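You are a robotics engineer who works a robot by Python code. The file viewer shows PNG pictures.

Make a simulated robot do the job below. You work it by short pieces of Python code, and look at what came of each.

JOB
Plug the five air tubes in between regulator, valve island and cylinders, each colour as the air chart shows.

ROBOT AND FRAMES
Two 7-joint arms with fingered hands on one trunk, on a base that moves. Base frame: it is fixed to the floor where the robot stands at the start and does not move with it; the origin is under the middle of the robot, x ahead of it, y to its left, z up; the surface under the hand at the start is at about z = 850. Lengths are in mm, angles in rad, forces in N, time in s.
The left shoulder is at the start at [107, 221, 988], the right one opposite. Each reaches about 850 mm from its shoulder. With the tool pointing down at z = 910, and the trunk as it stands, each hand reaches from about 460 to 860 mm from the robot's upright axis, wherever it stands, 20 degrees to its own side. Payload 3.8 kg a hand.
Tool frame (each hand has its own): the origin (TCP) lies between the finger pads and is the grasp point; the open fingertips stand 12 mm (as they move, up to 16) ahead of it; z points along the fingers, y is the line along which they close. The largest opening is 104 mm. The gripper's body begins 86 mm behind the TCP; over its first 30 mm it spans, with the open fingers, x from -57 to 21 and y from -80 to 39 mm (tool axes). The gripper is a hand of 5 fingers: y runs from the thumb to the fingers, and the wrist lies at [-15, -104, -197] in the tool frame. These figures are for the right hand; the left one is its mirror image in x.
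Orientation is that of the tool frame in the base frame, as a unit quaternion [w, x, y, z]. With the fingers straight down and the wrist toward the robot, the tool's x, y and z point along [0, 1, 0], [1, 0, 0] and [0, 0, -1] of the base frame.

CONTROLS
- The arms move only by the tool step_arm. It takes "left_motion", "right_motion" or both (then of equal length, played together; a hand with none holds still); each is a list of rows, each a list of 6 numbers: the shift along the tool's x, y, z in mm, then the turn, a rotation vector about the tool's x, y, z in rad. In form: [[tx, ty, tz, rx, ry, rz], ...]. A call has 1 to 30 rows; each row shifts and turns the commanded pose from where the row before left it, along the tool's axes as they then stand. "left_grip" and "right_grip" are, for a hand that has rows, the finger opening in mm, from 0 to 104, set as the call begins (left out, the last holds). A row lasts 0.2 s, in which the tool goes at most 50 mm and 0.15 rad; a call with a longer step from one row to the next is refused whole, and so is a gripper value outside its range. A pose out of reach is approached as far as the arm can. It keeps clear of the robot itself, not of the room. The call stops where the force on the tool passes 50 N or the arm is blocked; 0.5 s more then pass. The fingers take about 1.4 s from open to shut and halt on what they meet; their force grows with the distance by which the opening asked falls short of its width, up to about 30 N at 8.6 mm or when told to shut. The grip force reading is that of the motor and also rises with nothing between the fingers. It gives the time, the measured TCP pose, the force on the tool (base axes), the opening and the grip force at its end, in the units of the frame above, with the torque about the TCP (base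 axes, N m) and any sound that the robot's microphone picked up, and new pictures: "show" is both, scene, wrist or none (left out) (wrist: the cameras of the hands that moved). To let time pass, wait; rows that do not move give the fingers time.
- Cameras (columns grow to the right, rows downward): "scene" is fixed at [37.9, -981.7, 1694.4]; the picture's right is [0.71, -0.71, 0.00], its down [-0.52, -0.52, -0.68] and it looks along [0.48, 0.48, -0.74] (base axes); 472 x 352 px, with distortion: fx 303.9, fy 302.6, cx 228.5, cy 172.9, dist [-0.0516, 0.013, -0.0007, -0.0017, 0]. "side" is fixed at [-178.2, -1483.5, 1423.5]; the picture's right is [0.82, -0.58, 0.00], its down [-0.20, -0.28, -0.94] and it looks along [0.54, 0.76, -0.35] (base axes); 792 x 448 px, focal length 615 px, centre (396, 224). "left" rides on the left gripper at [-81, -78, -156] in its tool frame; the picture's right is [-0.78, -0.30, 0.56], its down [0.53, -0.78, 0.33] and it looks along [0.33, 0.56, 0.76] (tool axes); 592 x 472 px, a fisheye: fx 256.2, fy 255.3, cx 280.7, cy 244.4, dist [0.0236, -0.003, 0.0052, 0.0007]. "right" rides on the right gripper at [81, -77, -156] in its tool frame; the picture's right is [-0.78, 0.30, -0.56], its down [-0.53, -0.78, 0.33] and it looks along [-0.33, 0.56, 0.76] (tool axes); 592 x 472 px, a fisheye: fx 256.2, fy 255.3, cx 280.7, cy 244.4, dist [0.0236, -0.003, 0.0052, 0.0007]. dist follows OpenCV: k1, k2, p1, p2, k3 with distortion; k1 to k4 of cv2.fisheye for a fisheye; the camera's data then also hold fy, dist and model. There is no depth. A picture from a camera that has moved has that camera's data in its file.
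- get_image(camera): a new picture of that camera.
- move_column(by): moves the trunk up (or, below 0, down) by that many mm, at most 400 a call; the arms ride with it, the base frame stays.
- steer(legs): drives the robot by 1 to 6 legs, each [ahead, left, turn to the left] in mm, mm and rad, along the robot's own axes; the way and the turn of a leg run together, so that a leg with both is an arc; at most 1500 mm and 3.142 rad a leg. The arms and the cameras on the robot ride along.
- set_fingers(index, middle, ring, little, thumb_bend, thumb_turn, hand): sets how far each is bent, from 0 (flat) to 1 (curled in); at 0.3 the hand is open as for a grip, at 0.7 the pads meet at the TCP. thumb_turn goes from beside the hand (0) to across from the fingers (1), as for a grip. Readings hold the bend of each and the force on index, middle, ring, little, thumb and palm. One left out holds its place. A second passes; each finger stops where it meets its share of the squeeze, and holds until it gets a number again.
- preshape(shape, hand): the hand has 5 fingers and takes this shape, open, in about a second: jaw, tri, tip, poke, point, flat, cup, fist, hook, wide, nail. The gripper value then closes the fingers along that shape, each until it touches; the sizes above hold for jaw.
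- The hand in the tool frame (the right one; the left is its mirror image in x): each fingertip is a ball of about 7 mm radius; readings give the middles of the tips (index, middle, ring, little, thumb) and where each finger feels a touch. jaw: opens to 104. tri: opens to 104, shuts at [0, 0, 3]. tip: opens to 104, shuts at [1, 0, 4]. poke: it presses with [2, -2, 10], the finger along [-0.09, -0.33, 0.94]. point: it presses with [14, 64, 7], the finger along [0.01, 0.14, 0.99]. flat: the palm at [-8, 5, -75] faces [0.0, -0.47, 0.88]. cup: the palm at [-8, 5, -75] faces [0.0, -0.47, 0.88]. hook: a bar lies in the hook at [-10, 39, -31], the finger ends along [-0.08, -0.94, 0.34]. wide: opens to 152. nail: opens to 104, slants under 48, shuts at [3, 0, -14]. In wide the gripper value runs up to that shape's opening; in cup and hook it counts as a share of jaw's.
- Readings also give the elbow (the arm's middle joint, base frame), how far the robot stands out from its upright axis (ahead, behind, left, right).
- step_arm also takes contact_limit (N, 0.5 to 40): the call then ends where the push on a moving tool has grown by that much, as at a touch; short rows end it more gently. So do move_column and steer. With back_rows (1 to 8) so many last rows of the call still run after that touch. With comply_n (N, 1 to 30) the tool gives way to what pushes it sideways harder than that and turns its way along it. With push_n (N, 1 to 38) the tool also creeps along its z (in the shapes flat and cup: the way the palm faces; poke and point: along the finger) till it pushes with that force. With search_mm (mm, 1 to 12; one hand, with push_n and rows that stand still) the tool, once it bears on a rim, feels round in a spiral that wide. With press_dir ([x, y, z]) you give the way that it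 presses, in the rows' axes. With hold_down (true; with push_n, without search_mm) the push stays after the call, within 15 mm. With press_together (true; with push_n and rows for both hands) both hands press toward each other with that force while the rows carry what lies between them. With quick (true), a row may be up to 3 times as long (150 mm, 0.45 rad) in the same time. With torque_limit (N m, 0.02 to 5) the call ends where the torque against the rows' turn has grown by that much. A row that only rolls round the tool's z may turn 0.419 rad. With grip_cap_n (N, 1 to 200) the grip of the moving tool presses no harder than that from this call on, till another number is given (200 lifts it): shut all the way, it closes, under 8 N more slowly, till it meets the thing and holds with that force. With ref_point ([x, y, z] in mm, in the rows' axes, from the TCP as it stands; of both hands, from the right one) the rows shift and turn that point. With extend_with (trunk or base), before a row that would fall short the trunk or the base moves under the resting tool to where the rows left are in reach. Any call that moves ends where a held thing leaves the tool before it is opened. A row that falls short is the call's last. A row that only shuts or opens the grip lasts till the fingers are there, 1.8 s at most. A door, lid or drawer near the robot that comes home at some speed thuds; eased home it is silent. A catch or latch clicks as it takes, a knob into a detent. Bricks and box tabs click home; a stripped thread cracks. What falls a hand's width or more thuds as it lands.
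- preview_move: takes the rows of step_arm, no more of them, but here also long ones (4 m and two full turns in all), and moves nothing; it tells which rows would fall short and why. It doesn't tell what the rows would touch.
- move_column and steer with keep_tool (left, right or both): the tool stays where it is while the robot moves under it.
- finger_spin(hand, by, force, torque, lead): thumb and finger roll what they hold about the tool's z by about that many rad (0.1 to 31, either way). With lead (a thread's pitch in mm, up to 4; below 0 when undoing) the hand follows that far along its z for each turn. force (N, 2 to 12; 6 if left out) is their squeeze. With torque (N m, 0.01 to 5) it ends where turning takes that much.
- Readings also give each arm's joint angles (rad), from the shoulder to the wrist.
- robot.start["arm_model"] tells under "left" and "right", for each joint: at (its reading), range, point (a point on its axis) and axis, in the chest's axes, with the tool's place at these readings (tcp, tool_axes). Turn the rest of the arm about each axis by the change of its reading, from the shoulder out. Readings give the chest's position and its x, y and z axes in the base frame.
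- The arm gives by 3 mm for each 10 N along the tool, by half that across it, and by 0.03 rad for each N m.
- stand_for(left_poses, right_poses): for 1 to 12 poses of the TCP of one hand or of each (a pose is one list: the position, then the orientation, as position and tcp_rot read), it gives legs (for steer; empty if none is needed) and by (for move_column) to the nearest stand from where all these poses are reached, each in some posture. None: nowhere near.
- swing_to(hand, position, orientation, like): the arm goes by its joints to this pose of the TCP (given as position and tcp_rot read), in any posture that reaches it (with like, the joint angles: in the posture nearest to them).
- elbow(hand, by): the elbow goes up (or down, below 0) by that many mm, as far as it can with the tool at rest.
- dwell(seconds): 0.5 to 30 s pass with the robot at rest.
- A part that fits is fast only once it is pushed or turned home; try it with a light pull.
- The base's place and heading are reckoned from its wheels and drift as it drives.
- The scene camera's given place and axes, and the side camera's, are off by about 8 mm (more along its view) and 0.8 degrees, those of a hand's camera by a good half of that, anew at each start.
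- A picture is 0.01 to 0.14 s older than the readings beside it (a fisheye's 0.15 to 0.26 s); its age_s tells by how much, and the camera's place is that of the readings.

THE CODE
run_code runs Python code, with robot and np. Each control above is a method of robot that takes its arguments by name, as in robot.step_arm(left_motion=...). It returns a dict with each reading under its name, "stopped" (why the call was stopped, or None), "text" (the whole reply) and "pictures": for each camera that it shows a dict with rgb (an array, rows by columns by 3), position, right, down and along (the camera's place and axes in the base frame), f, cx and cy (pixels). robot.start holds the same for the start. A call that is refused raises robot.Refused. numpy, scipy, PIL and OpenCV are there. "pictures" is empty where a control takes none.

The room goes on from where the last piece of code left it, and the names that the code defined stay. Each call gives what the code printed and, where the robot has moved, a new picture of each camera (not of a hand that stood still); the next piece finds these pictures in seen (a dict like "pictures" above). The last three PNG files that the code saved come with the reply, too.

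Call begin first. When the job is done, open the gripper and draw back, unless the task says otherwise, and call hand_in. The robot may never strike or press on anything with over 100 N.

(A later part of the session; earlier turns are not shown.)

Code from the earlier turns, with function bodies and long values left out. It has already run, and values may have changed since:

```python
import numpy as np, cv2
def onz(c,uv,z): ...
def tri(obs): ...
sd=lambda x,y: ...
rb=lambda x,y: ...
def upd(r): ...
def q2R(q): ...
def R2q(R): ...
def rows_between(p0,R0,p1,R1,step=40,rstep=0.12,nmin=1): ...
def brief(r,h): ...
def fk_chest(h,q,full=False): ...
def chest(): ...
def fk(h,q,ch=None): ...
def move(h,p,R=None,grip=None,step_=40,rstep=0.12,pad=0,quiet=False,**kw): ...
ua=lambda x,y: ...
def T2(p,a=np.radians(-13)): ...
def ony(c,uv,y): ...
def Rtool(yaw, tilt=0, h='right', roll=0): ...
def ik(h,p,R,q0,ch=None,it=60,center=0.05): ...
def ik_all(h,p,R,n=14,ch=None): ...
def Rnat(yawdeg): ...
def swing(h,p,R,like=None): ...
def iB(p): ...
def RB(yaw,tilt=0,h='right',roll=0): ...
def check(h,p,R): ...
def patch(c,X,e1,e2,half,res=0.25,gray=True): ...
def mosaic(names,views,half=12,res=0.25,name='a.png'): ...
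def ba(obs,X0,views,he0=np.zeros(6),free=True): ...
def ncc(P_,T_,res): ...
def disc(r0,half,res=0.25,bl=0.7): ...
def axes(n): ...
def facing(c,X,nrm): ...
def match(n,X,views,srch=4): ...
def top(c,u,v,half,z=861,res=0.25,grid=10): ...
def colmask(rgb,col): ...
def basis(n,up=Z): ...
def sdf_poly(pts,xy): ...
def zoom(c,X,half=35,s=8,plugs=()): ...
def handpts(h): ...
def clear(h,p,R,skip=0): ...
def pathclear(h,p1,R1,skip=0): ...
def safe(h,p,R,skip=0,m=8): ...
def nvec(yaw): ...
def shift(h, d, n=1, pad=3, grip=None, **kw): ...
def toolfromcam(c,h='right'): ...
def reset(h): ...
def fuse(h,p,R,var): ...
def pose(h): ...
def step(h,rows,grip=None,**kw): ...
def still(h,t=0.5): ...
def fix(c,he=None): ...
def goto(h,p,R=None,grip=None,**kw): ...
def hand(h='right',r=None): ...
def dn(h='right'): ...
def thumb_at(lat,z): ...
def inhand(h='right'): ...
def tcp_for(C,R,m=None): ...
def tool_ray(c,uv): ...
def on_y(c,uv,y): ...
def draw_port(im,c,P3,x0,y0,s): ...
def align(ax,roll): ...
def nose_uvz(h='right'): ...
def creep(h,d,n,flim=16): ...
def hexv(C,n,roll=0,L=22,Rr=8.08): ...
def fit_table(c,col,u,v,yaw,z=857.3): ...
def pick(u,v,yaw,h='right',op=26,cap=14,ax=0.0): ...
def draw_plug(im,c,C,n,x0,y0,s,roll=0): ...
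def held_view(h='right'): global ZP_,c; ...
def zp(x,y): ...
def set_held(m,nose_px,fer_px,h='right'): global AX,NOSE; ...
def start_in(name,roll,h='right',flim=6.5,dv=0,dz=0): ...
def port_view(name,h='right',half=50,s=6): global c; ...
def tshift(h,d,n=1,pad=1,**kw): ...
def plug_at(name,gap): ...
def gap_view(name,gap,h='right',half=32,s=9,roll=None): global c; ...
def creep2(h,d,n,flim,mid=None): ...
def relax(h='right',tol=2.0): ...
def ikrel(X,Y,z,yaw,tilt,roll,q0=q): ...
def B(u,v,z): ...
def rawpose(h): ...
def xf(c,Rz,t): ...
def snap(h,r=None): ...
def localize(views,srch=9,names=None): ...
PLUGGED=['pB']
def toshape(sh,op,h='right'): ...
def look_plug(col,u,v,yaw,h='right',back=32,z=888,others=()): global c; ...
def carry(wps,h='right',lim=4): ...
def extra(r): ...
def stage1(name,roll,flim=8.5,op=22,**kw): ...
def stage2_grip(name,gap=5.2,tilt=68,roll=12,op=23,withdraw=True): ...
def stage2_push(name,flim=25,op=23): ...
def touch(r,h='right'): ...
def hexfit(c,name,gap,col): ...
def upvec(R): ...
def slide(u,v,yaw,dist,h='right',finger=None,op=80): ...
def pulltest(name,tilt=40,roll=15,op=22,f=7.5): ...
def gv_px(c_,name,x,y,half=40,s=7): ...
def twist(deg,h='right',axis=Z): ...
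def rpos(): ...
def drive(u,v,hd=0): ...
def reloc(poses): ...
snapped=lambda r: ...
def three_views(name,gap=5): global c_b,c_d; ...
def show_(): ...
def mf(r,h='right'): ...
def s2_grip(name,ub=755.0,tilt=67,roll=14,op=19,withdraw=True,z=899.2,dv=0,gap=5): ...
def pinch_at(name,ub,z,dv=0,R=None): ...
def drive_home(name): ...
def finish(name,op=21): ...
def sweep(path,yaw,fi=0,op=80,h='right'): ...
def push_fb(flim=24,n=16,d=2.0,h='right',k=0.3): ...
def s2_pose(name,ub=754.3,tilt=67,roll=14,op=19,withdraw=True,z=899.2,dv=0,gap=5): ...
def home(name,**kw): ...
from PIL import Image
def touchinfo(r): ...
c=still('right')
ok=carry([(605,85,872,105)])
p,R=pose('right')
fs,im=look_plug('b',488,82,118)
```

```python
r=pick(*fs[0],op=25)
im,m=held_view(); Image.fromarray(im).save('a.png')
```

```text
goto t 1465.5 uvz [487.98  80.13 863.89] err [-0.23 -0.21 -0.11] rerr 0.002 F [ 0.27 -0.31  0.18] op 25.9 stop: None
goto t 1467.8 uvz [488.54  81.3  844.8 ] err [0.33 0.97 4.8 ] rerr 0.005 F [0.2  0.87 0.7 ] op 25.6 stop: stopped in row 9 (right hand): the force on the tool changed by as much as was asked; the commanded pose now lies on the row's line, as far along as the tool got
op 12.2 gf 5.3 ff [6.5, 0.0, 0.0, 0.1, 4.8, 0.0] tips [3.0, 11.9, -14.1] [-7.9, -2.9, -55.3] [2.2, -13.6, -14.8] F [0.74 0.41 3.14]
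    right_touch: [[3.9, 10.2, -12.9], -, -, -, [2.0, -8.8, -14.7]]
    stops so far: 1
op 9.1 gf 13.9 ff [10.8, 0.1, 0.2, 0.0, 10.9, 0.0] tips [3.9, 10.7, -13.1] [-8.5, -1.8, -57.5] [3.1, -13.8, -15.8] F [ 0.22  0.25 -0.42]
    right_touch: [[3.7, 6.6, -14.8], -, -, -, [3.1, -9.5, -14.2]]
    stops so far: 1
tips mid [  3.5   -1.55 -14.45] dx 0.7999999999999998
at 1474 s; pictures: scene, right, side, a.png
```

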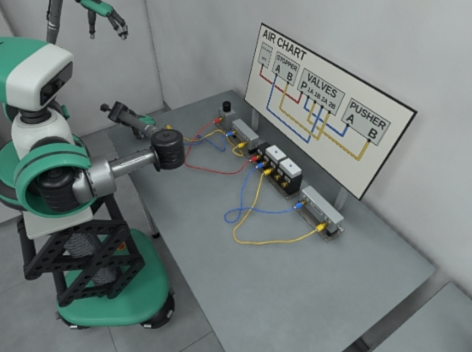

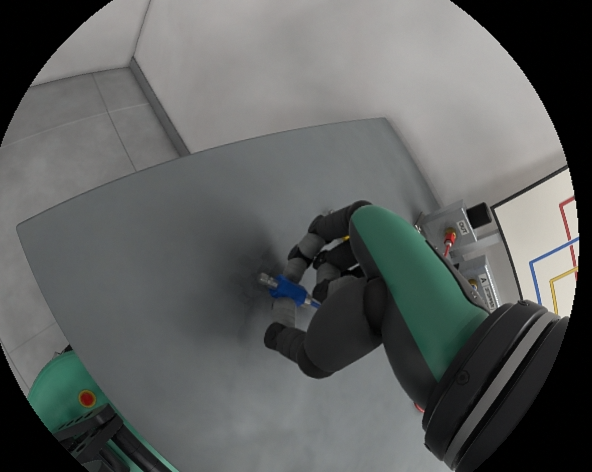

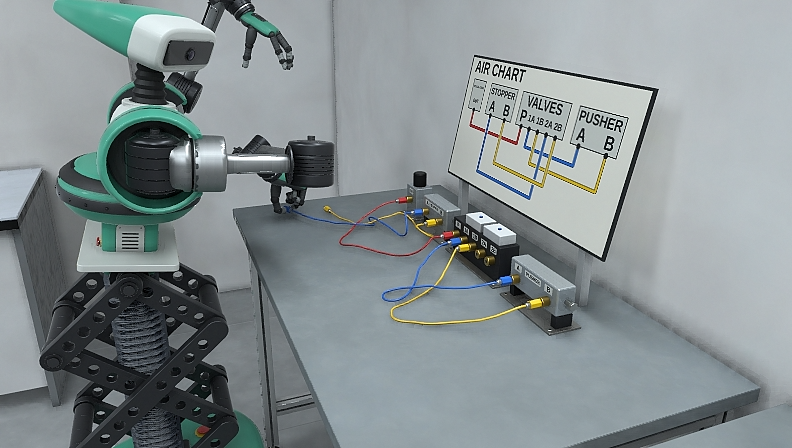

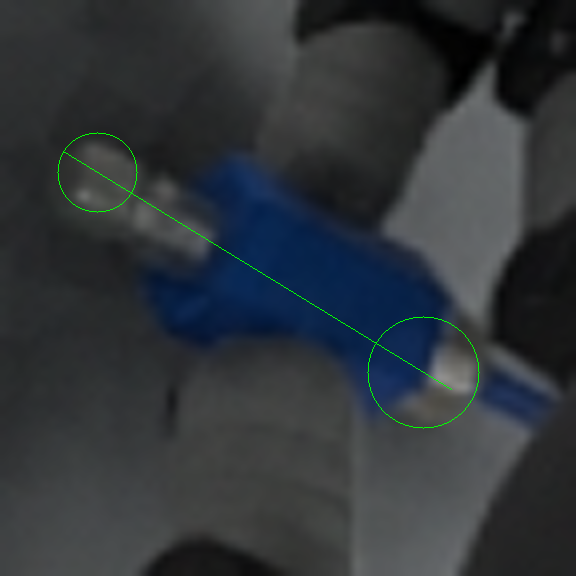

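```python
ok=carry([(490,20,930,100),(510,-100,950,65),(560,-220,955,30)],lim=3); print(ok)
```

```text
goto t 1478.3 uvz [490.37  16.9  915.58] err [-0.11 -0.34 -0.42] rerr 0.002 F [-0.01 -0.03 -0.55] op 9.1 stop: None
goto t 1483.9 uvz [ 508.28 -102.35  936.  ] err [-0.54  0.19 -0.  ] rerr 0.002 F [ 0.28  0.16 -0.39] op 9.0 stop: None
goto t 1489.9 uvz [ 558.34 -221.37  941.4 ] err [0.77 0.03 0.4 ] rerr 0.001 F [ 0.22 -0.37 -0.23] op 8.8 stop: None
op 8.8 gf 13.9 ff [11.9, 0.1, 0.1, 0.0, 11.7, 0.1] tips [3.9, 10.7, -13.1] [-8.5, -1.8, -57.5] [3.5, -12.8, -15.7] F [ 0.22 -0.37 -0.23]
    right_touch: [[4.4, 7.6, -15.0], -, -, -, [3.0, -8.2, -13.9]]
    stops so far: 1
[2.168, 0.501, -2.0, 2.058, -1.693, 1.74, -0.637] [307.9, -521.3, 1246.5]
True
at 1490 s; pictures: scene, right, side
```

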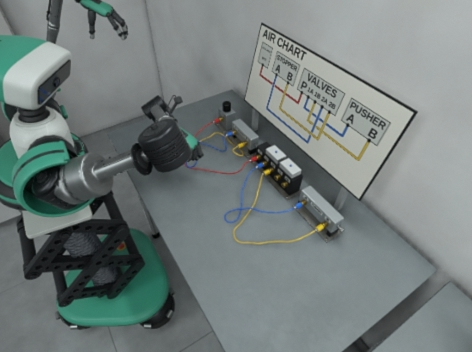

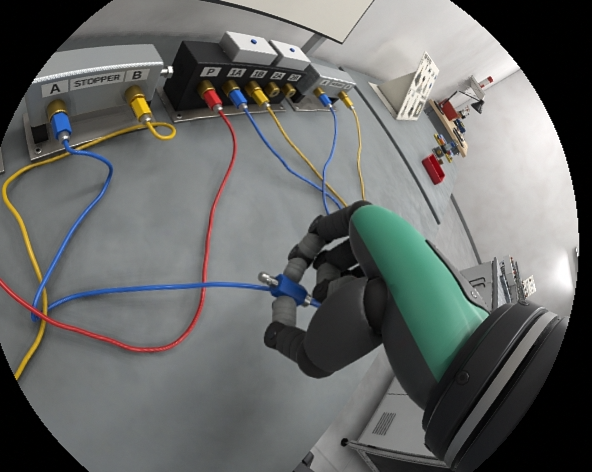

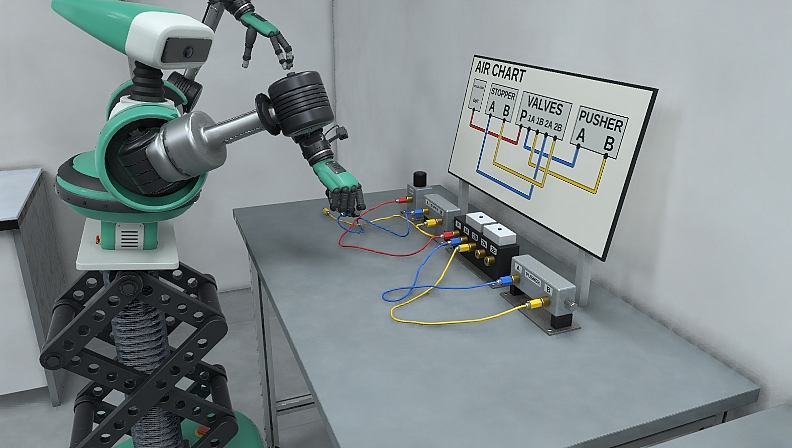

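```python
ok=carry([(630,-330,950,15,10),(700,-420,935,0,35)],lim=3); print(ok)
if ok: ok=carry([(735,-426.2,900.5,0,35)],lim=3)
im,m=held_view(); Image.fromarray(im).save('a.png'); Image.fromarray(port_view('2A')).save('b.png')
```

```text
goto t 1495.7 uvz [ 626.11 -328.76  935.75] err [-0.56 -0.39 -0.46] rerr 0.002 F [ 0.16 -0.03 -0.41] op 8.8 stop: None
goto t 1500.6 uvz [ 697.45 -412.05  923.86] err [ 0.25 -0.08  0.33] rerr 0.002 F [-0.07 -0.39 -0.39] op 8.7 stop: None
op 8.7 gf 14.3 ff [11.8, 0.0, 0.0, 0.0, 11.8, 0.0] tips [3.9, 11.7, -14.5] [-8.5, -1.8, -57.5] [3.5, -12.8, -15.8] F [-0.07 -0.39 -0.39]
    right_touch: [[3.0, 7.4, -13.7], -, -, -, [2.7, -7.7, -13.7]]
    stops so far: 1
[1.974, 0.906, -1.944, 1.344, -1.412, 1.454, -1.171] [233.9, -607.1, 1182.5]
True
goto t 1503.2 uvz [ 731.93 -417.69  888.6 ] err [-0.27  0.48 -0.44] rerr 0.002 F [-0.63  0.47 -0.01] op 8.7 stop: None
op 8.7 gf 14.2 ff [11.8, 0.1, 0.0, 0.0, 11.8, 0.1] tips [3.9, 11.7, -14.5] [-8.5, -1.8, -57.5] [3.5, -12.8, -15.8] F [-0.63  0.47 -0.01]
    right_touch: [[2.8, 7.0, -13.6], -, -, -, [3.5, -7.7, -14.5]]
    stops so far: 1
[1.864, 0.777, -1.932, 1.11, -1.395, 1.395, -1.272] [268.2, -588.4, 1164.7]
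tips mid [  3.7   -0.55 -15.15] dx 0.3999999999999999
at 1504 s; pictures: scene, right, side, a.png, b.png
```

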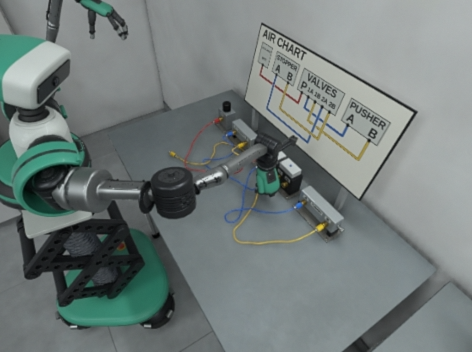

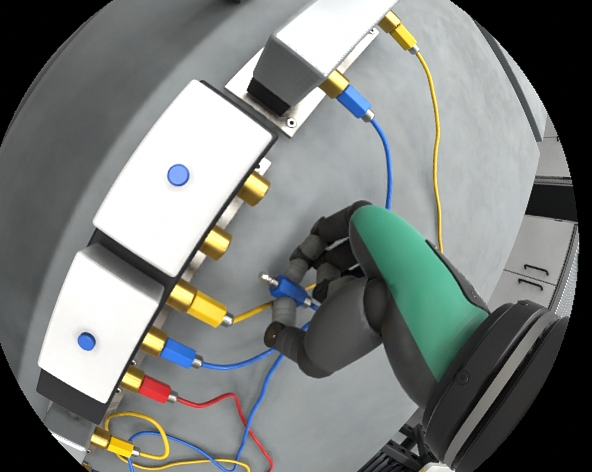

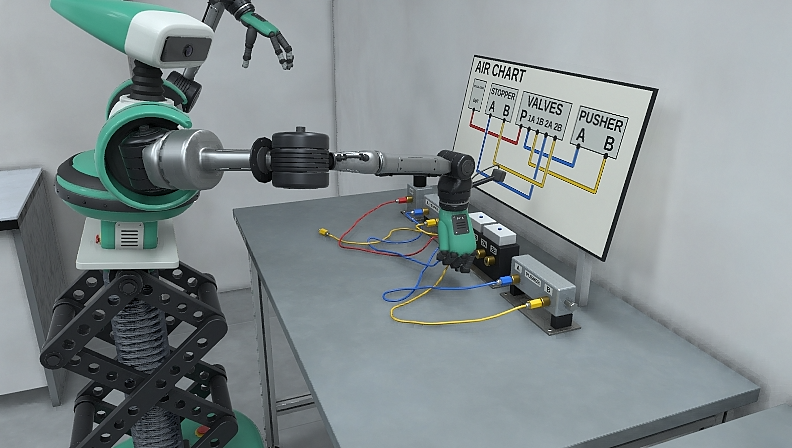

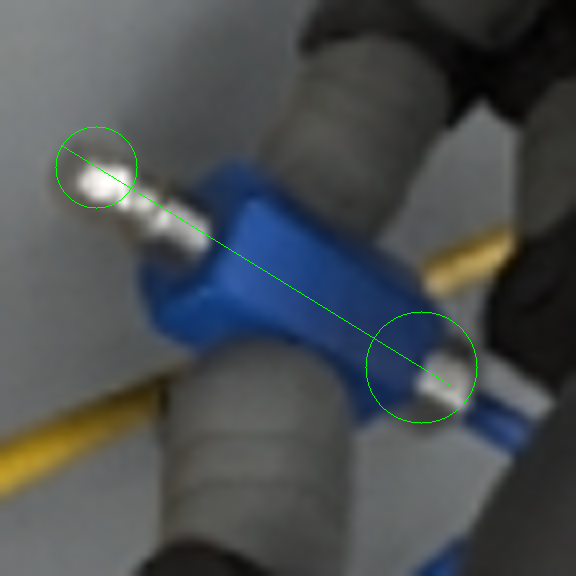

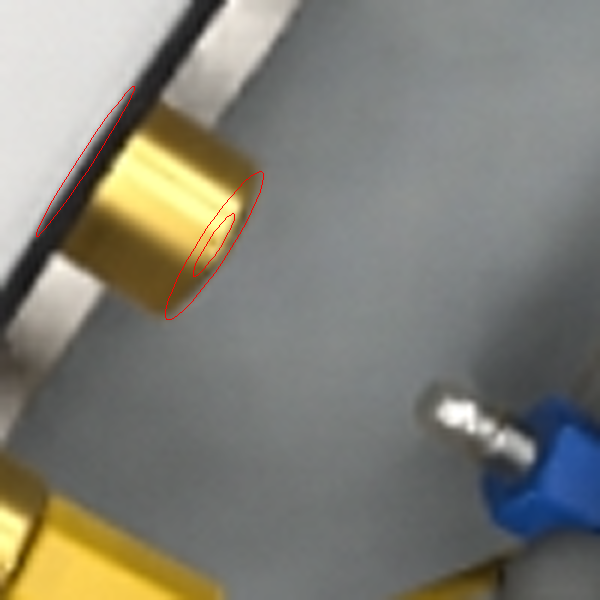

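```python
set_held(m,(92,180),(432,378))
ok,im=stage1('2A',35,op=20); print(ok); Image.fromarray(im).save('a.png')
```

```text
nose [ 23.56  -0.55 -12.81] [ 24.19  -1.31 -14.26] fer [-13.22  -0.55 -14.5 ] ax [ 1.   -0.02  0.04]
goto t 1505.3 uvz [ 751.07 -418.22  887.12] err [ 0.02 -0.07 -0.33] rerr 0.002 F [-0.11  0.04 -0.53] op 8.7 stop: None
goto t 1506.7 uvz [ 756.36 -418.23  887.54] err [-0.19 -0.08  0.09] rerr 0.001 F [-0.16 -0.02 -0.21] op 8.5 stop: None
nose [ 779.82 -426.26  900.77]
[ 784.27 -426.39  899.27] F [-0.29  0.02 -0.08] T [ 0.01 -0.03 -0.01] op 8.5 [3.9, 11.7, -14.5] [3.5, -12.8, -15.8] []
[ 785.93 -427.34  898.17] F [-0.36  0.15 -0.03] T [ 0.01 -0.02  0.  ] op 8.5 [3.9, 11.7, -14.5] [2.1, -13.1, -15.0] []
[ 788.32 -427.91  899.87] F [-1.05  0.63  0.23] T [-0.01 -0.06 -0.01] op 8.4 [3.9, 11.7, -14.5] [2.1, -13.1, -15.0] []
[ 786.7  -427.57  900.37] F [-3.28  0.4  -0.06] T [-0.01 -0.02  0.01] op 8.4 [3.9, 11.7, -14.5] [2.1, -13.1, -15.0] []
[ 789.11 -427.31  900.27] F [-4.07  0.42  0.11] T [ 0.   -0.02 -0.01] op 8.4 [3.9, 11.7, -14.5] [2.1, -13.1, -15.0] []
[ 791.27 -427.56  900.02] F [-4.38  0.65 -0.12] T [ 0.04 -0.04 -0.04] op 8.6 [3.9, 11.7, -14.5] [1.2, -12.7, -14.8] []
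[ 792.02 -427.04  899.97] F [-6.03  0.18  0.4 ] T [ 0.06 -0.04 -0.01] op 8.6 [3.9, 11.7, -14.5] [1.2, -12.7, -14.8] []
[ 792.69 -427.39  899.93] F [-7.18  0.41  0.02] T [ 0.01 -0.1  -0.07] op 9.3 [3.9, 11.7, -14.5] [2.1, -12.5, -16.5] []
[ 793.29 -427.76  899.93] F [-8.95  1.47  0.4 ] T [-0.02 -0.13 -0.02] op 9.3 [3.9, 11.7, -14.5] [2.1, -12.5, -16.5] []
[ 792.66 -425.96  901.03] F [-2.78  1.24 -0.36] T [ 0.01 -0.02  0.  ] op 9.3 [3.9, 11.7, -14.5] [2.8, -12.2, -15.2] []
True
at 1520 s; pictures: scene, right, side, a.png
```

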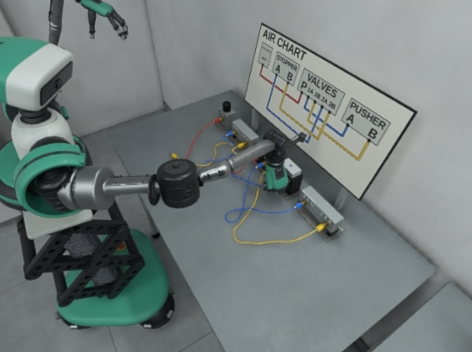

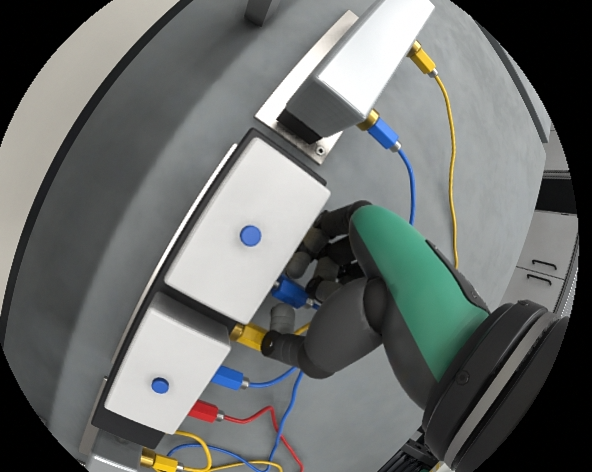

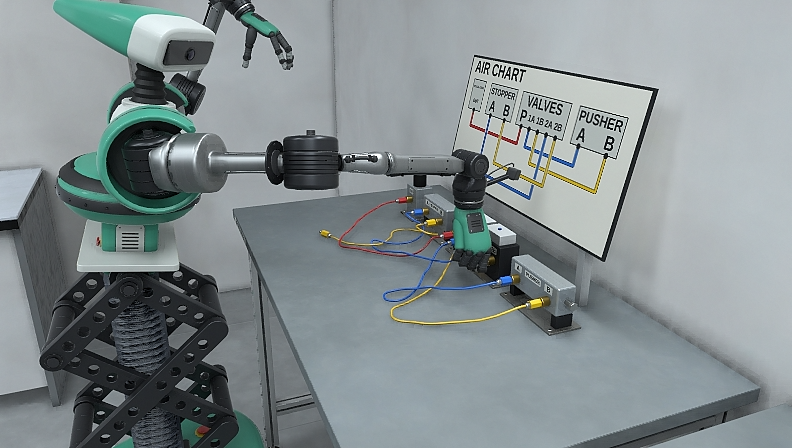

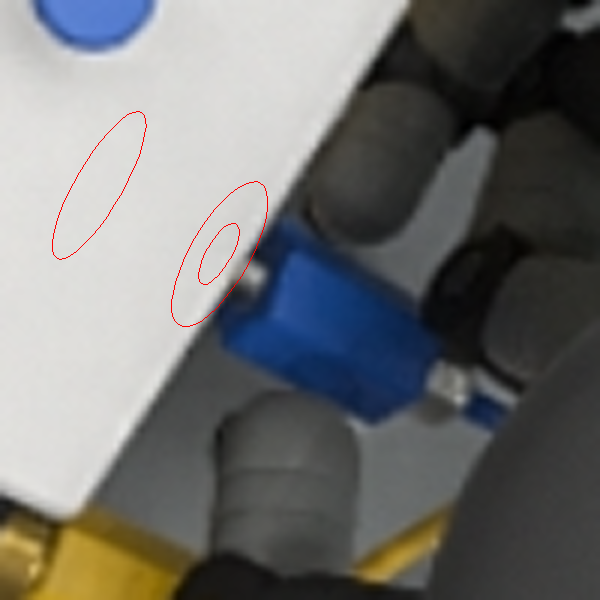

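```python
ok,im=s2_pose('2A',z=899.6,dv=0,ub=753.8); print(ok)
if ok:
    r=step('right',[[0]*6]*10,grip=0,grip_cap_n=10); hand('right',r); touchinfo(r); t=np.array(r['right_fingertips']); w=np.linalg.norm(t[0]-t[4]); print('w',w)
    im=np.hstack([im,gap_view('2A',5,half=50,s=5)])
    if w>17.5 and min(r['right_finger forces'][0],r['right_finger forces'][4])>6:
        r=drive_home('2A'); print('snapped',snapped(r),r['stopped']); touchinfo(r)
        im=np.hstack([im,gap_view('2A',None,half=50,s=5)])
Image.fromarray(im).save('a.png')
```

```text
goto t 1524.2 uvz [ 715.07 -426.47  970.09] err [ 0.07 -0.25  0.09] rerr 0.001 F [-0.07 -0.09  0.43] op 20.8 stop: None
goto t 1529.6 uvz [ 750.16 -434.28  927.37] err [0.03 0.12 0.35] rerr 0.002 F [-0.1   0.18  0.12] op 20.0 stop: None
goto t 1530.8 uvz [ 750.33 -433.26  921.22] err [ 0.2  -0.31  0.02] rerr 0.002 F [0.25 0.24 0.09] op 20.0 stop: None
[1.929, 1.007, -2.162, 1.911, -2.782, 1.304, 0.316] [212.6, -624.4, 1146.5]
goto t 1533.1 uvz [ 750.15 -428.09  899.61] err [ 0.01 -0.46 -0.23] rerr 0.001 F [0.03 0.19 0.31] op 20.0 stop: None
True
op 2.2 gf 4.4 ff [6.2, 0.0, 0.0, 0.0, 5.1, 0.0] tips [1.5, 5.0, 4.8] [-8.6, -2.7, -56.1] [0.6, -14.5, 3.1] F [-0.61 -0.09 -0.04]
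    right_touch: [[1.8, 2.0, 6.0], -, -, -, [0.5, -8.3, 2.9]]
    stops so far: 1
tips [ 755.05 -434.46  897.01] [ 753.15 -415.49  901.51] touch [array([ 756.28, -431.5 ,  897.54]), array([ 752.92, -421.51,  900.02])] F [-0.61 -0.09 -0.04]
w 19.594642124825857
at 1537 s; pictures: scene, right, side, a.png
```

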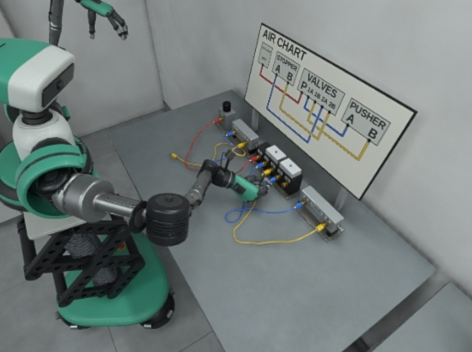

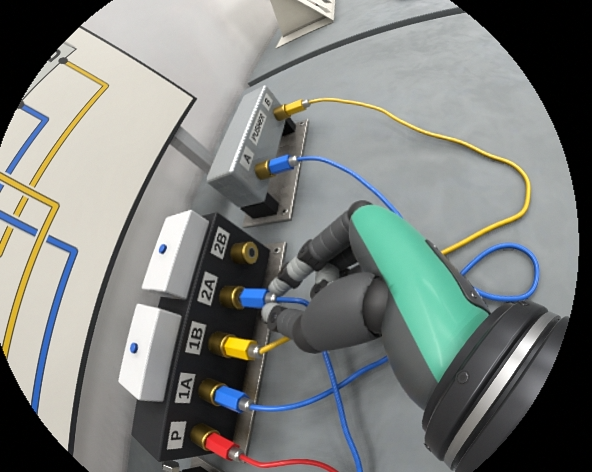

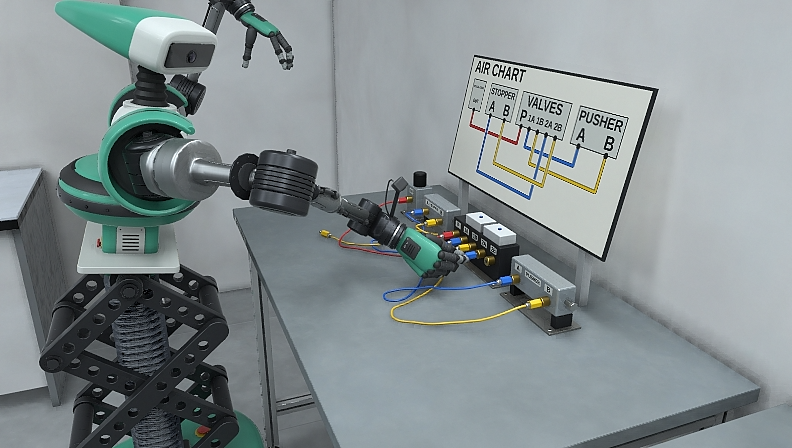

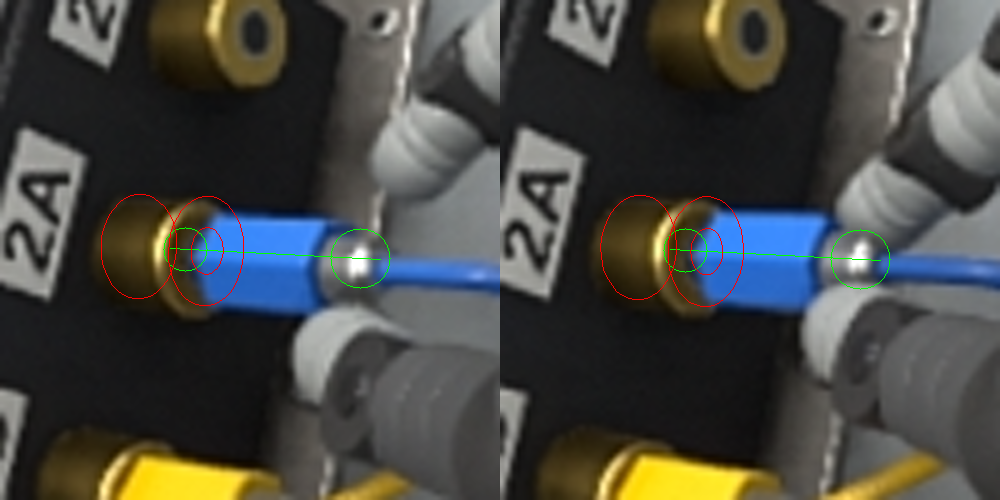

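```python
r=step('right',[[0]*6]*5,grip=19); reset('right'); still('right')
r=pinch_at('2A',752.6,899.9,dv=1.0); touchinfo(r); t=np.array(r['right_fingertips']); w=np.linalg.norm(t[0]-t[4])
if w>17.5 and min(r['right_finger forces'][0],r['right_finger forces'][4])>6:
    r=drive_home('2A'); print('snapped',snapped(r),r['stopped']); touchinfo(r)
im=gap_view('2A',None,half=50,s=5); Image.fromarray(im).save('a.png')
```

```text
goto t 1540.9 uvz [ 748.87 -426.82  900.1 ] err [-0.07 -0.18 -0.05] rerr 0.001 F [-0.98  0.33  0.01] op 15.1 stop: None
op 11.7 gf 5.1 ff [3.0, 0.0, 0.0, 0.0, 2.6, 0.0] tips [0.9, 10.3, 3.4] [-7.4, -2.5, -53.9] [-0.5, -10.0, 2.7] F [-2.27  0.04  0.3 ]
    right_touch: [[2.0, 5.6, 4.5], -, -, -, [2.5, -4.6, 5.1]]
    stops so far: 1
w 20.36025540114858
tips [ 751.8  -437.13  896.84] [ 750.66 -417.18  900.73] touch [array([ 753.26, -432.72,  898.53]), array([ 754.03, -422.87,  901.2 ])] F [-2.27  0.04  0.3 ]
at 1544 s; pictures: scene, right, side, a.png
```

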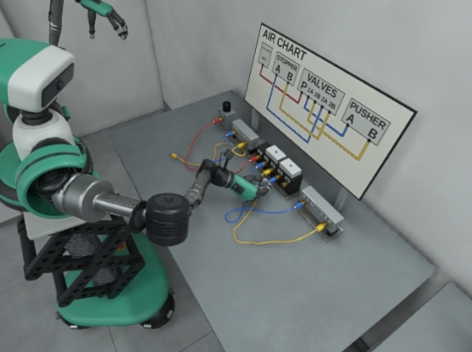

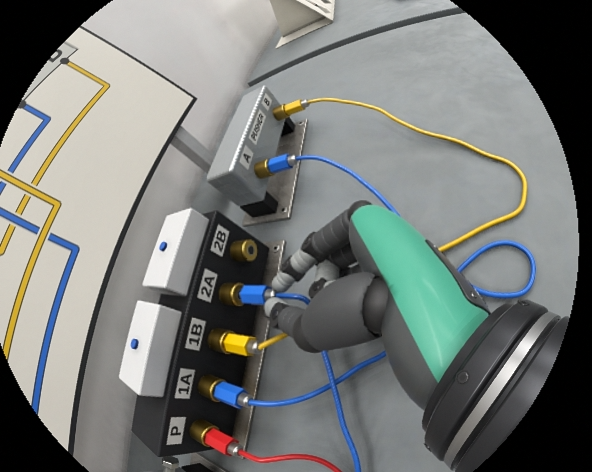

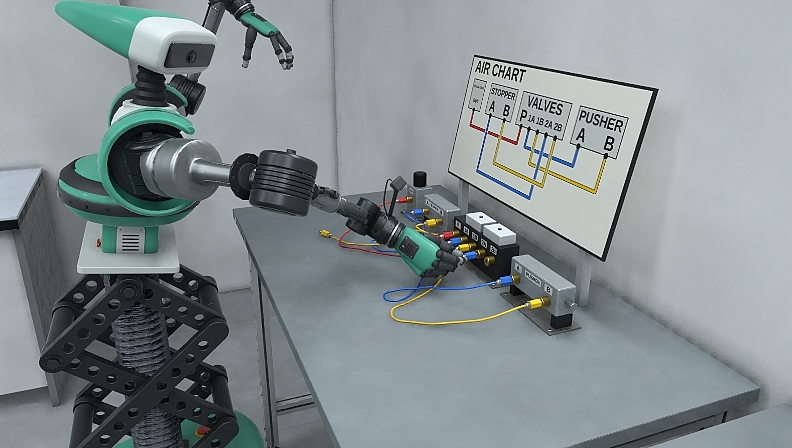

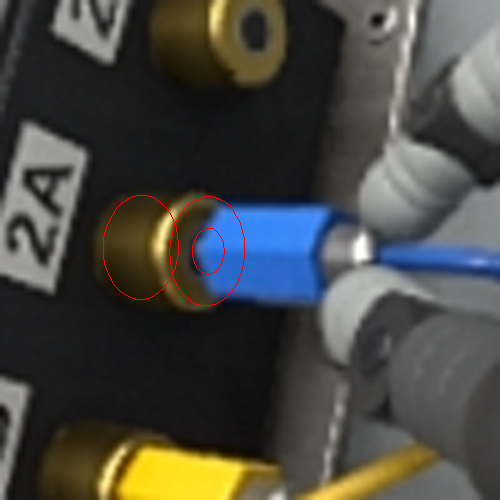

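```python
r=step('right',[[0]*6]*5,grip=20); reset('right'); still('right')
r=pinch_at('2A',755.4,900.2,dv=0.6); touchinfo(r); t=np.array(r['right_fingertips']); w=np.linalg.norm(t[0]-t[4])
if w>17.5 and min(r['right_finger forces'][0],r['right_finger forces'][4])>6:
    r=drive_home('2A'); print('snapped',snapped(r),r['stopped']); touchinfo(r)
im=gap_view('2A',None,half=50,s=5); Image.fromarray(im).save('a.png')
```

```text
goto t 1546.8 uvz [ 751.45 -426.82  900.54] err [-0.28  0.2   0.09] rerr 0.001 F [-0.16  0.13  0.3 ] op 19.0 stop: None
op 7.8 gf 4.2 ff [4.3, 0.0, 0.1, 0.1, 4.4, 0.0] tips [1.9, 10.5, 4.4] [-7.8, -3.4, -56.1] [0.5, -9.5, 2.9] F [-0.14  0.12  0.09]
    right_touch: [[1.7, 6.2, 4.1], -, -, -, [1.3, -4.0, 3.5]]
    stops so far: 1
w 20.10497450881249
tips [ 755.61 -436.66  898.28] [ 753.71 -417.09  902.44] touch [array([ 755.26, -432.47,  899.26]), array([ 754.57, -422.54,  901.59])] F [-0.14  0.12  0.09]
at 1550 s; pictures: scene, right, side, a.png
```

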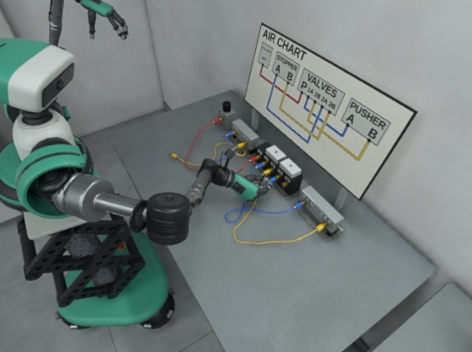

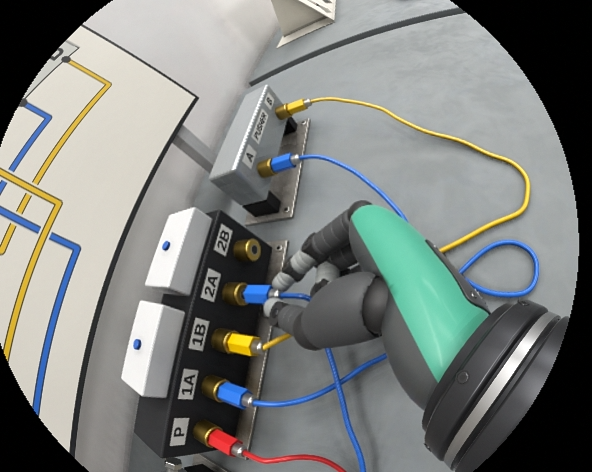

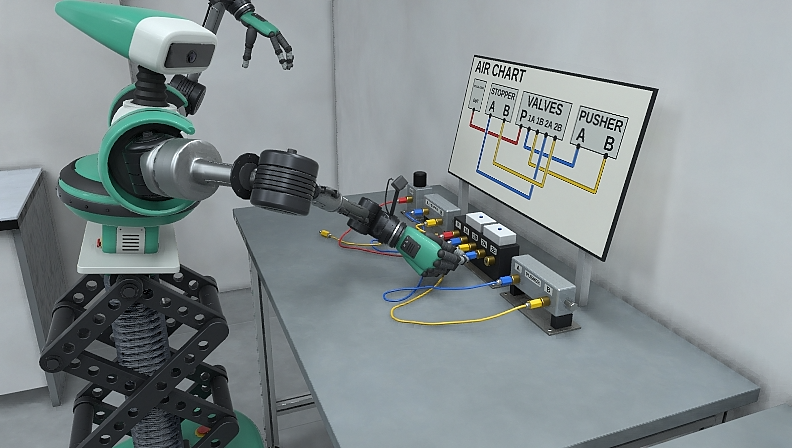

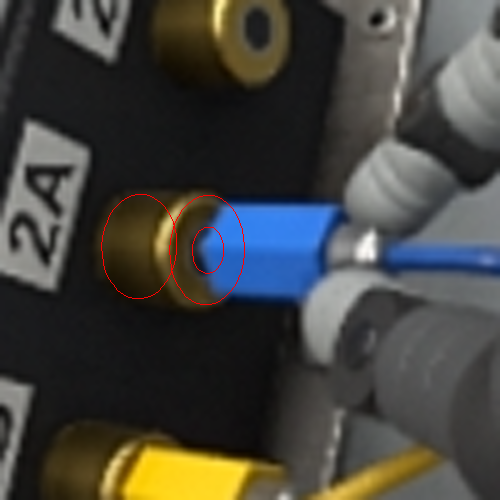

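```python
r=step('right',[[0]*6]*6,grip=0,grip_cap_n=11); hand('right',r); touchinfo(r); t=np.array(r['right_fingertips']); w=np.linalg.norm(t[0]-t[4]); print(w)
if w>17.5 and min(r['right_finger forces'][0],r['right_finger forces'][4])>3:
    r=drive_home('2A'); print('snapped',snapped(r),r['stopped']); touchinfo(r)
im=gap_view('2A',None,half=50,s=5); Image.fromarray(im).save('a.png')
```

```text
op 7.8 gf 4.4 ff [4.3, 0.0, 0.0, 0.0, 4.4, 0.0] tips [1.9, 10.5, 4.4] [-7.8, -3.4, -56.1] [0.5, -9.5, 2.9] F [-0.46  0.18  0.04]
    right_touch: [[1.4, 6.5, 4.8], -, -, -, [1.3, -4.1, 3.3]]
    stops so far: 1
tips [ 755.61 -436.66  898.28] [ 753.71 -417.09  902.44] touch [array([ 755.79, -432.63,  898.65]), array([ 754.38, -422.47,  901.69])] F [-0.46  0.18  0.04]
20.10497450881249
[ 754.01 -426.54  899.85] F [-2.65 -0.33  0.19] w 19.1 dx 1.6 10.6 10.8 []
[ 755.   -426.56  900.6 ] F [-5.84  0.25  0.  ] w 19.5 dx 1.7 11.6 11.8 []
[ 755.6  -426.94  900.3 ] F [-8.98  0.29  0.27] w 19.5 dx 1.7 12.5 12.7 []
[ 756.36 -428.45  899.42] F [-11.79   0.31   0.4 ] w 18.9 dx 1.5 11.9 14.3 []
[ 757.37 -425.57  899.29] F [-13.61   0.58   0.3 ] w 20.3 dx 2.4 12.7 15.0 []
[ 760.77 -426.24  899.12] F [-11.06   0.96   0.26] w 19.5 dx 1.9 11.7 14.4 ['heard: snap']
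snapped True None
tips [ 761.19 -435.86  897.61] [ 760.35 -416.62  900.62] touch [array([ 761.76, -432.06,  898.08]), array([ 762.35, -420.2 ,  900.08])] F [-11.06   0.96   0.26]
at 1558 s; pictures: scene, right, side, a.png
```

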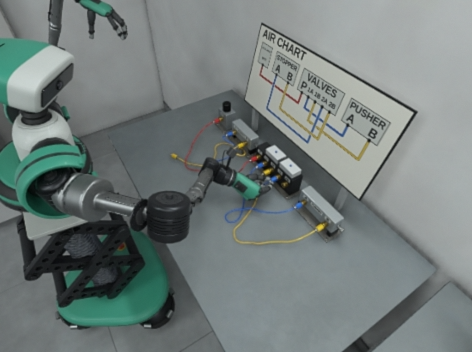

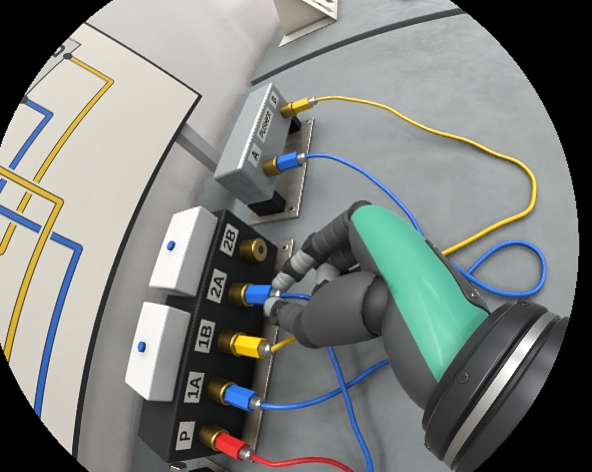

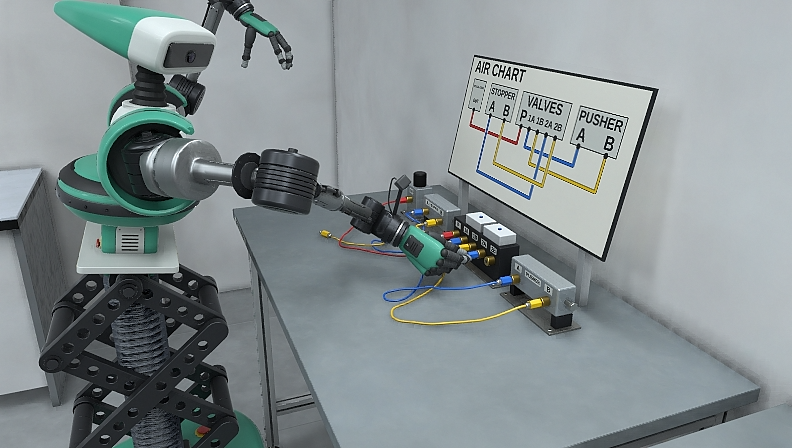

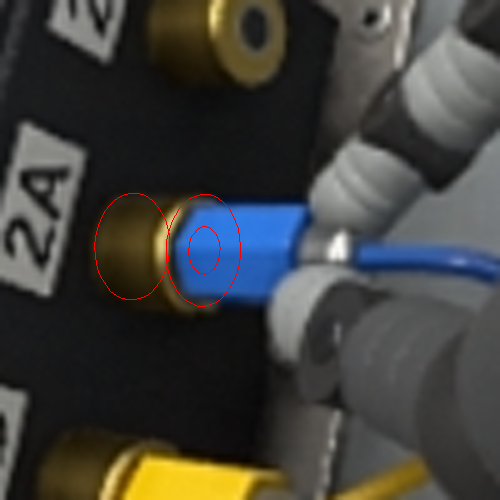

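```python
im=finish('2A'); Image.fromarray(im).save('a.png'); print(PLUGGED)
R=RB(25,0); p=B(630,-280,960); safe('right',p,R); goto('right',p,R)
toshape('nail',27)
R=RB(65,0); p=B(580,-200,940); safe('right',p,R); goto('right',p,R); c1=still('right')
Image.fromarray(top(c1,650,-130,170,z=856,res=0.38,grid=20)).save('b.png')
```

```text
relax [-3.68  0.99  0.13]
relax [-1.43  0.88 -0.04]
goto t 1565.9 uvz [ 771.48 -441.37  933.66] err [ 0.26  0.13 -0.63] rerr 0.003 F [-0.17 -0.01 -0.42] op 21.6 stop: None
goto t 1568.5 uvz [ 770.95 -428.39  901.96] err [-0.27 -0.01  0.12] rerr 0.002 F [ 0.1   0.27 -0.09] op 21.6 stop: None
op 10.4 gf 16.2 ff [11.7, 0.0, 0.1, 0.1, 13.0, 0.0] tips [0.7, 9.9, 3.5] [-9.2, -2.4, -59.3] [0.9, -12.6, 3.0] F [-0.23  0.66  1.62]
    right_touch: [[0.5, 6.9, 4.9], -, -, -, [-0.6, -7.8, 4.9]]
    stops so far: 1
[ 773.13 -426.16  902.28] F [2.76 0.12 2.89] op 10.4 [0.7 9.9 3.5] [  0.9 -12.6   3. ] 11.6 12.5 []
[ 771.66 -429.72  905.12] F [3.19 0.33 3.  ] op 9.7 [6.7 9.4 2.3] [  3.1 -10.1   2.3] 10.5 12.2 []
[ 771.71 -427.56  907.05] F [ 2.72 -0.41  2.41] op 7.2 [9.  7.6 2.9] [  3.9 -10.    2.8] 12.1 12.2 []
[ 766.33 -430.46  909.  ] F [ 2.56 -2.88  7.72] op 7.6 [2.  6.1 2.5] [ 5.2 -6.4  1.2] 4.1 6.6 []
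relax [ 0.86 -3.2   7.55]
goto t 1582.9 uvz [ 734.95 -415.14  954.8 ] err [-0.05  1.08 -0.2 ] rerr 0.004 F [-0.28  0.15  0.25] op 21.3 stop: None
['pB', 'sB', 'P', 'sA', 'OUT', '1A', '1B', 'pA', '2A']
goto t 1585.5 uvz [ 630.23 -280.4   959.46] err [ 0.23 -0.4  -0.54] rerr 0.003 F [-0.62  0.11  0.18] op 21.3 stop: None
goto t 1590.8 uvz [ 580.09 -199.88  939.62] err [ 0.09  0.12 -0.38] rerr 0.003 F [-0.01  0.91 -0.18] op 26.8 stop: None
at 1591 s; pictures: scene, right, side, a.png, b.png
```

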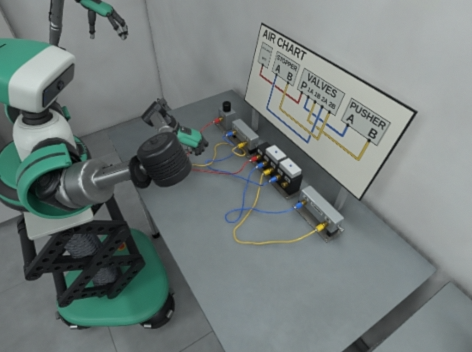

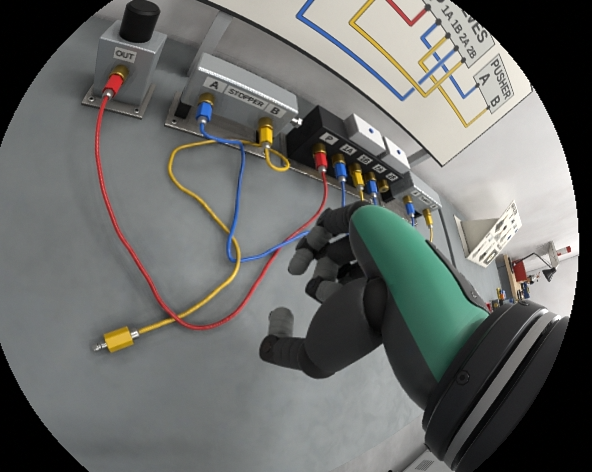

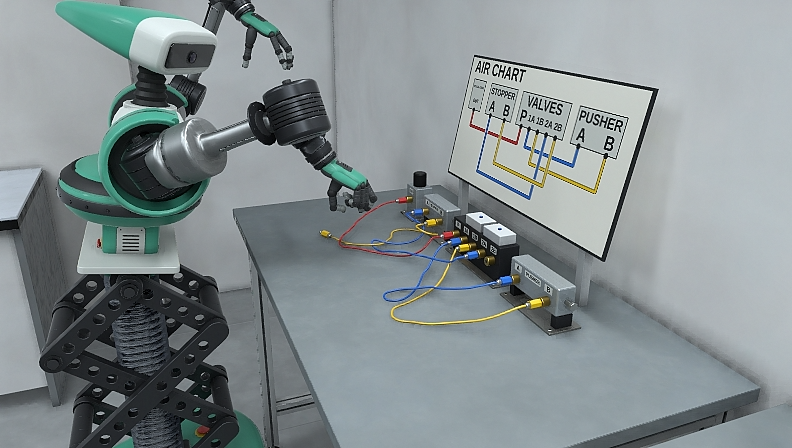

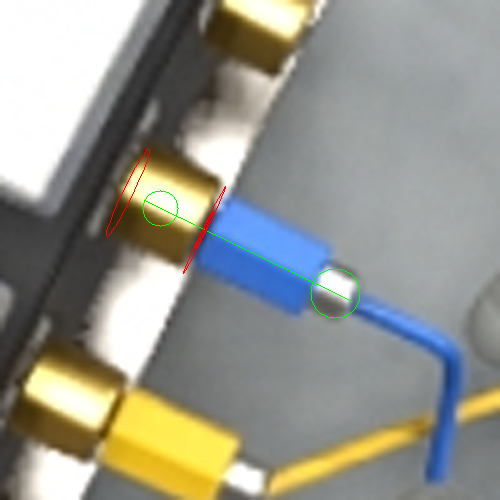

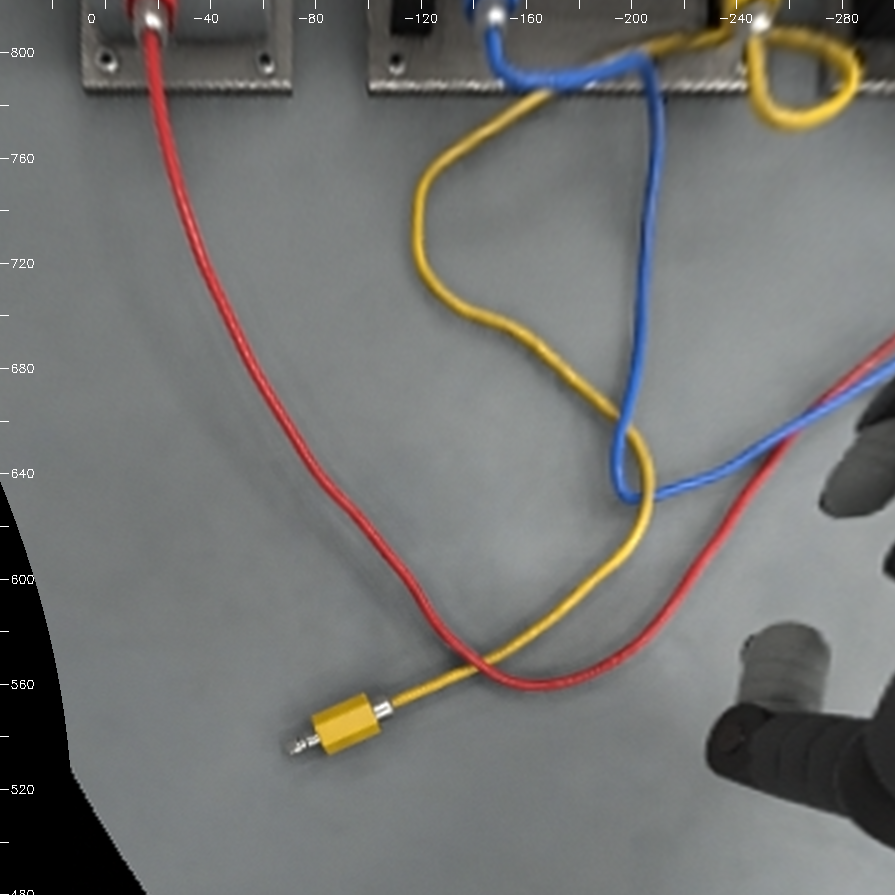

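```python
R=RB(100,0); p=B(560,-140,915); safe('right',p,R); goto('right',p,R)
fs,im0=look_plug('y',545,-92,115); Image.fromarray(im0).save('b.png')
print(fs)
```

```text
goto t 1593.0 uvz [ 560.56 -140.2   915.56] err [ 0.56 -0.2   0.56] rerr 0.002 F [-0.08  0.3  -0.11] op 26.8 stop: None
goto t 1594.2 uvz [ 558.19 -121.02  887.89] err [-0.34 -0.01 -0.11] rerr 0.002 F [ 0.01  0.22 -0.08] op 26.8 stop: None
plug [544.91 -92.49 114.02]
[2.133, 0.635, -2.094, 2.218, -2.171, 0.923, -1.74] [290.0, -558.5, 1212.9]
[array([544.91, -92.49, 114.02])]
at 1595 s; pictures: scene, right, side, b.png
```

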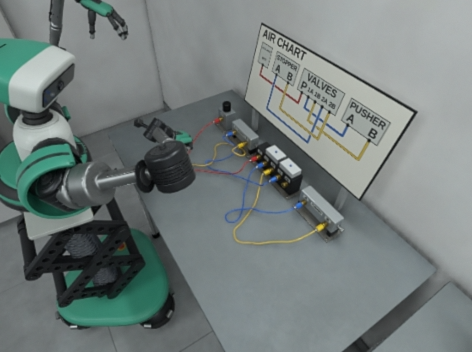

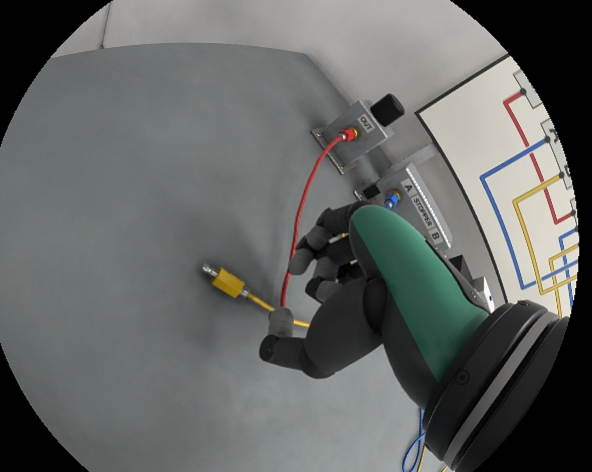

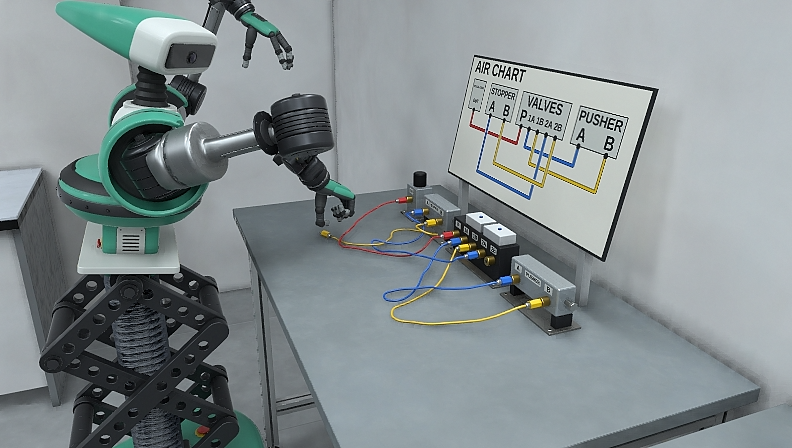

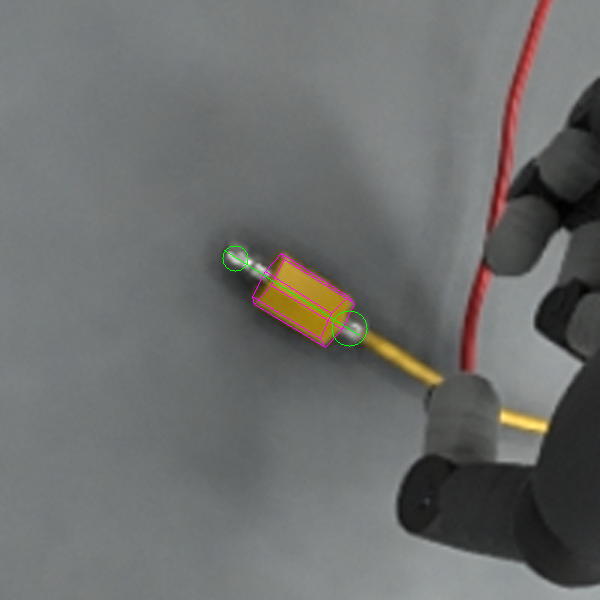

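```python
r=pick(*fs[0],op=25)
im,m=held_view(); Image.fromarray(im).save('a.png')
```

```text
goto t 1595.6 uvz [546.13 -94.89 864.  ] err [0.08 0.17 0.  ] rerr 0.001 F [0.24 0.15 0.08] op 24.5 stop: None
goto t 1598.1 uvz [546.84 -94.55 844.5 ] err [0.78 0.51 4.5 ] rerr 0.010 F [ 1.36 -0.09  0.1 ] op 24.4 stop: stopped in row 10 (right hand): the force on the tool changed by as much as was asked; the commanded pose now lies on the row's line, as far along as the tool got
op 12.8 gf 4.5 ff [6.5, 0.0, 0.0, 0.0, 5.4, 0.0] tips [4.1, 12.1, -14.9] [-9.3, -3.3, -56.8] [3.0, -14.0, -16.0] F [ 0.35 -0.4   2.58]
    right_touch: [[4.6, 11.1, -13.2], -, -, -, [2.3, -7.7, -14.3]]
    stops so far: 1
op 9.4 gf 14.3 ff [11.3, 0.0, 0.1, 0.0, 11.2, 0.1] tips [3.8, 11.2, -14.3] [-8.7, -2.5, -58.9] [1.7, -13.5, -15.1] F [ 0.02 -0.13  0.01]
    right_touch: [[4.3, 5.6, -14.9], -, -, -, [2.9, -9.1, -13.7]]
    stops so far: 1
tips mid [  2.75  -1.15 -14.7 ] dx 2.0999999999999996
at 1605 s; pictures: scene, right, side, a.png
```

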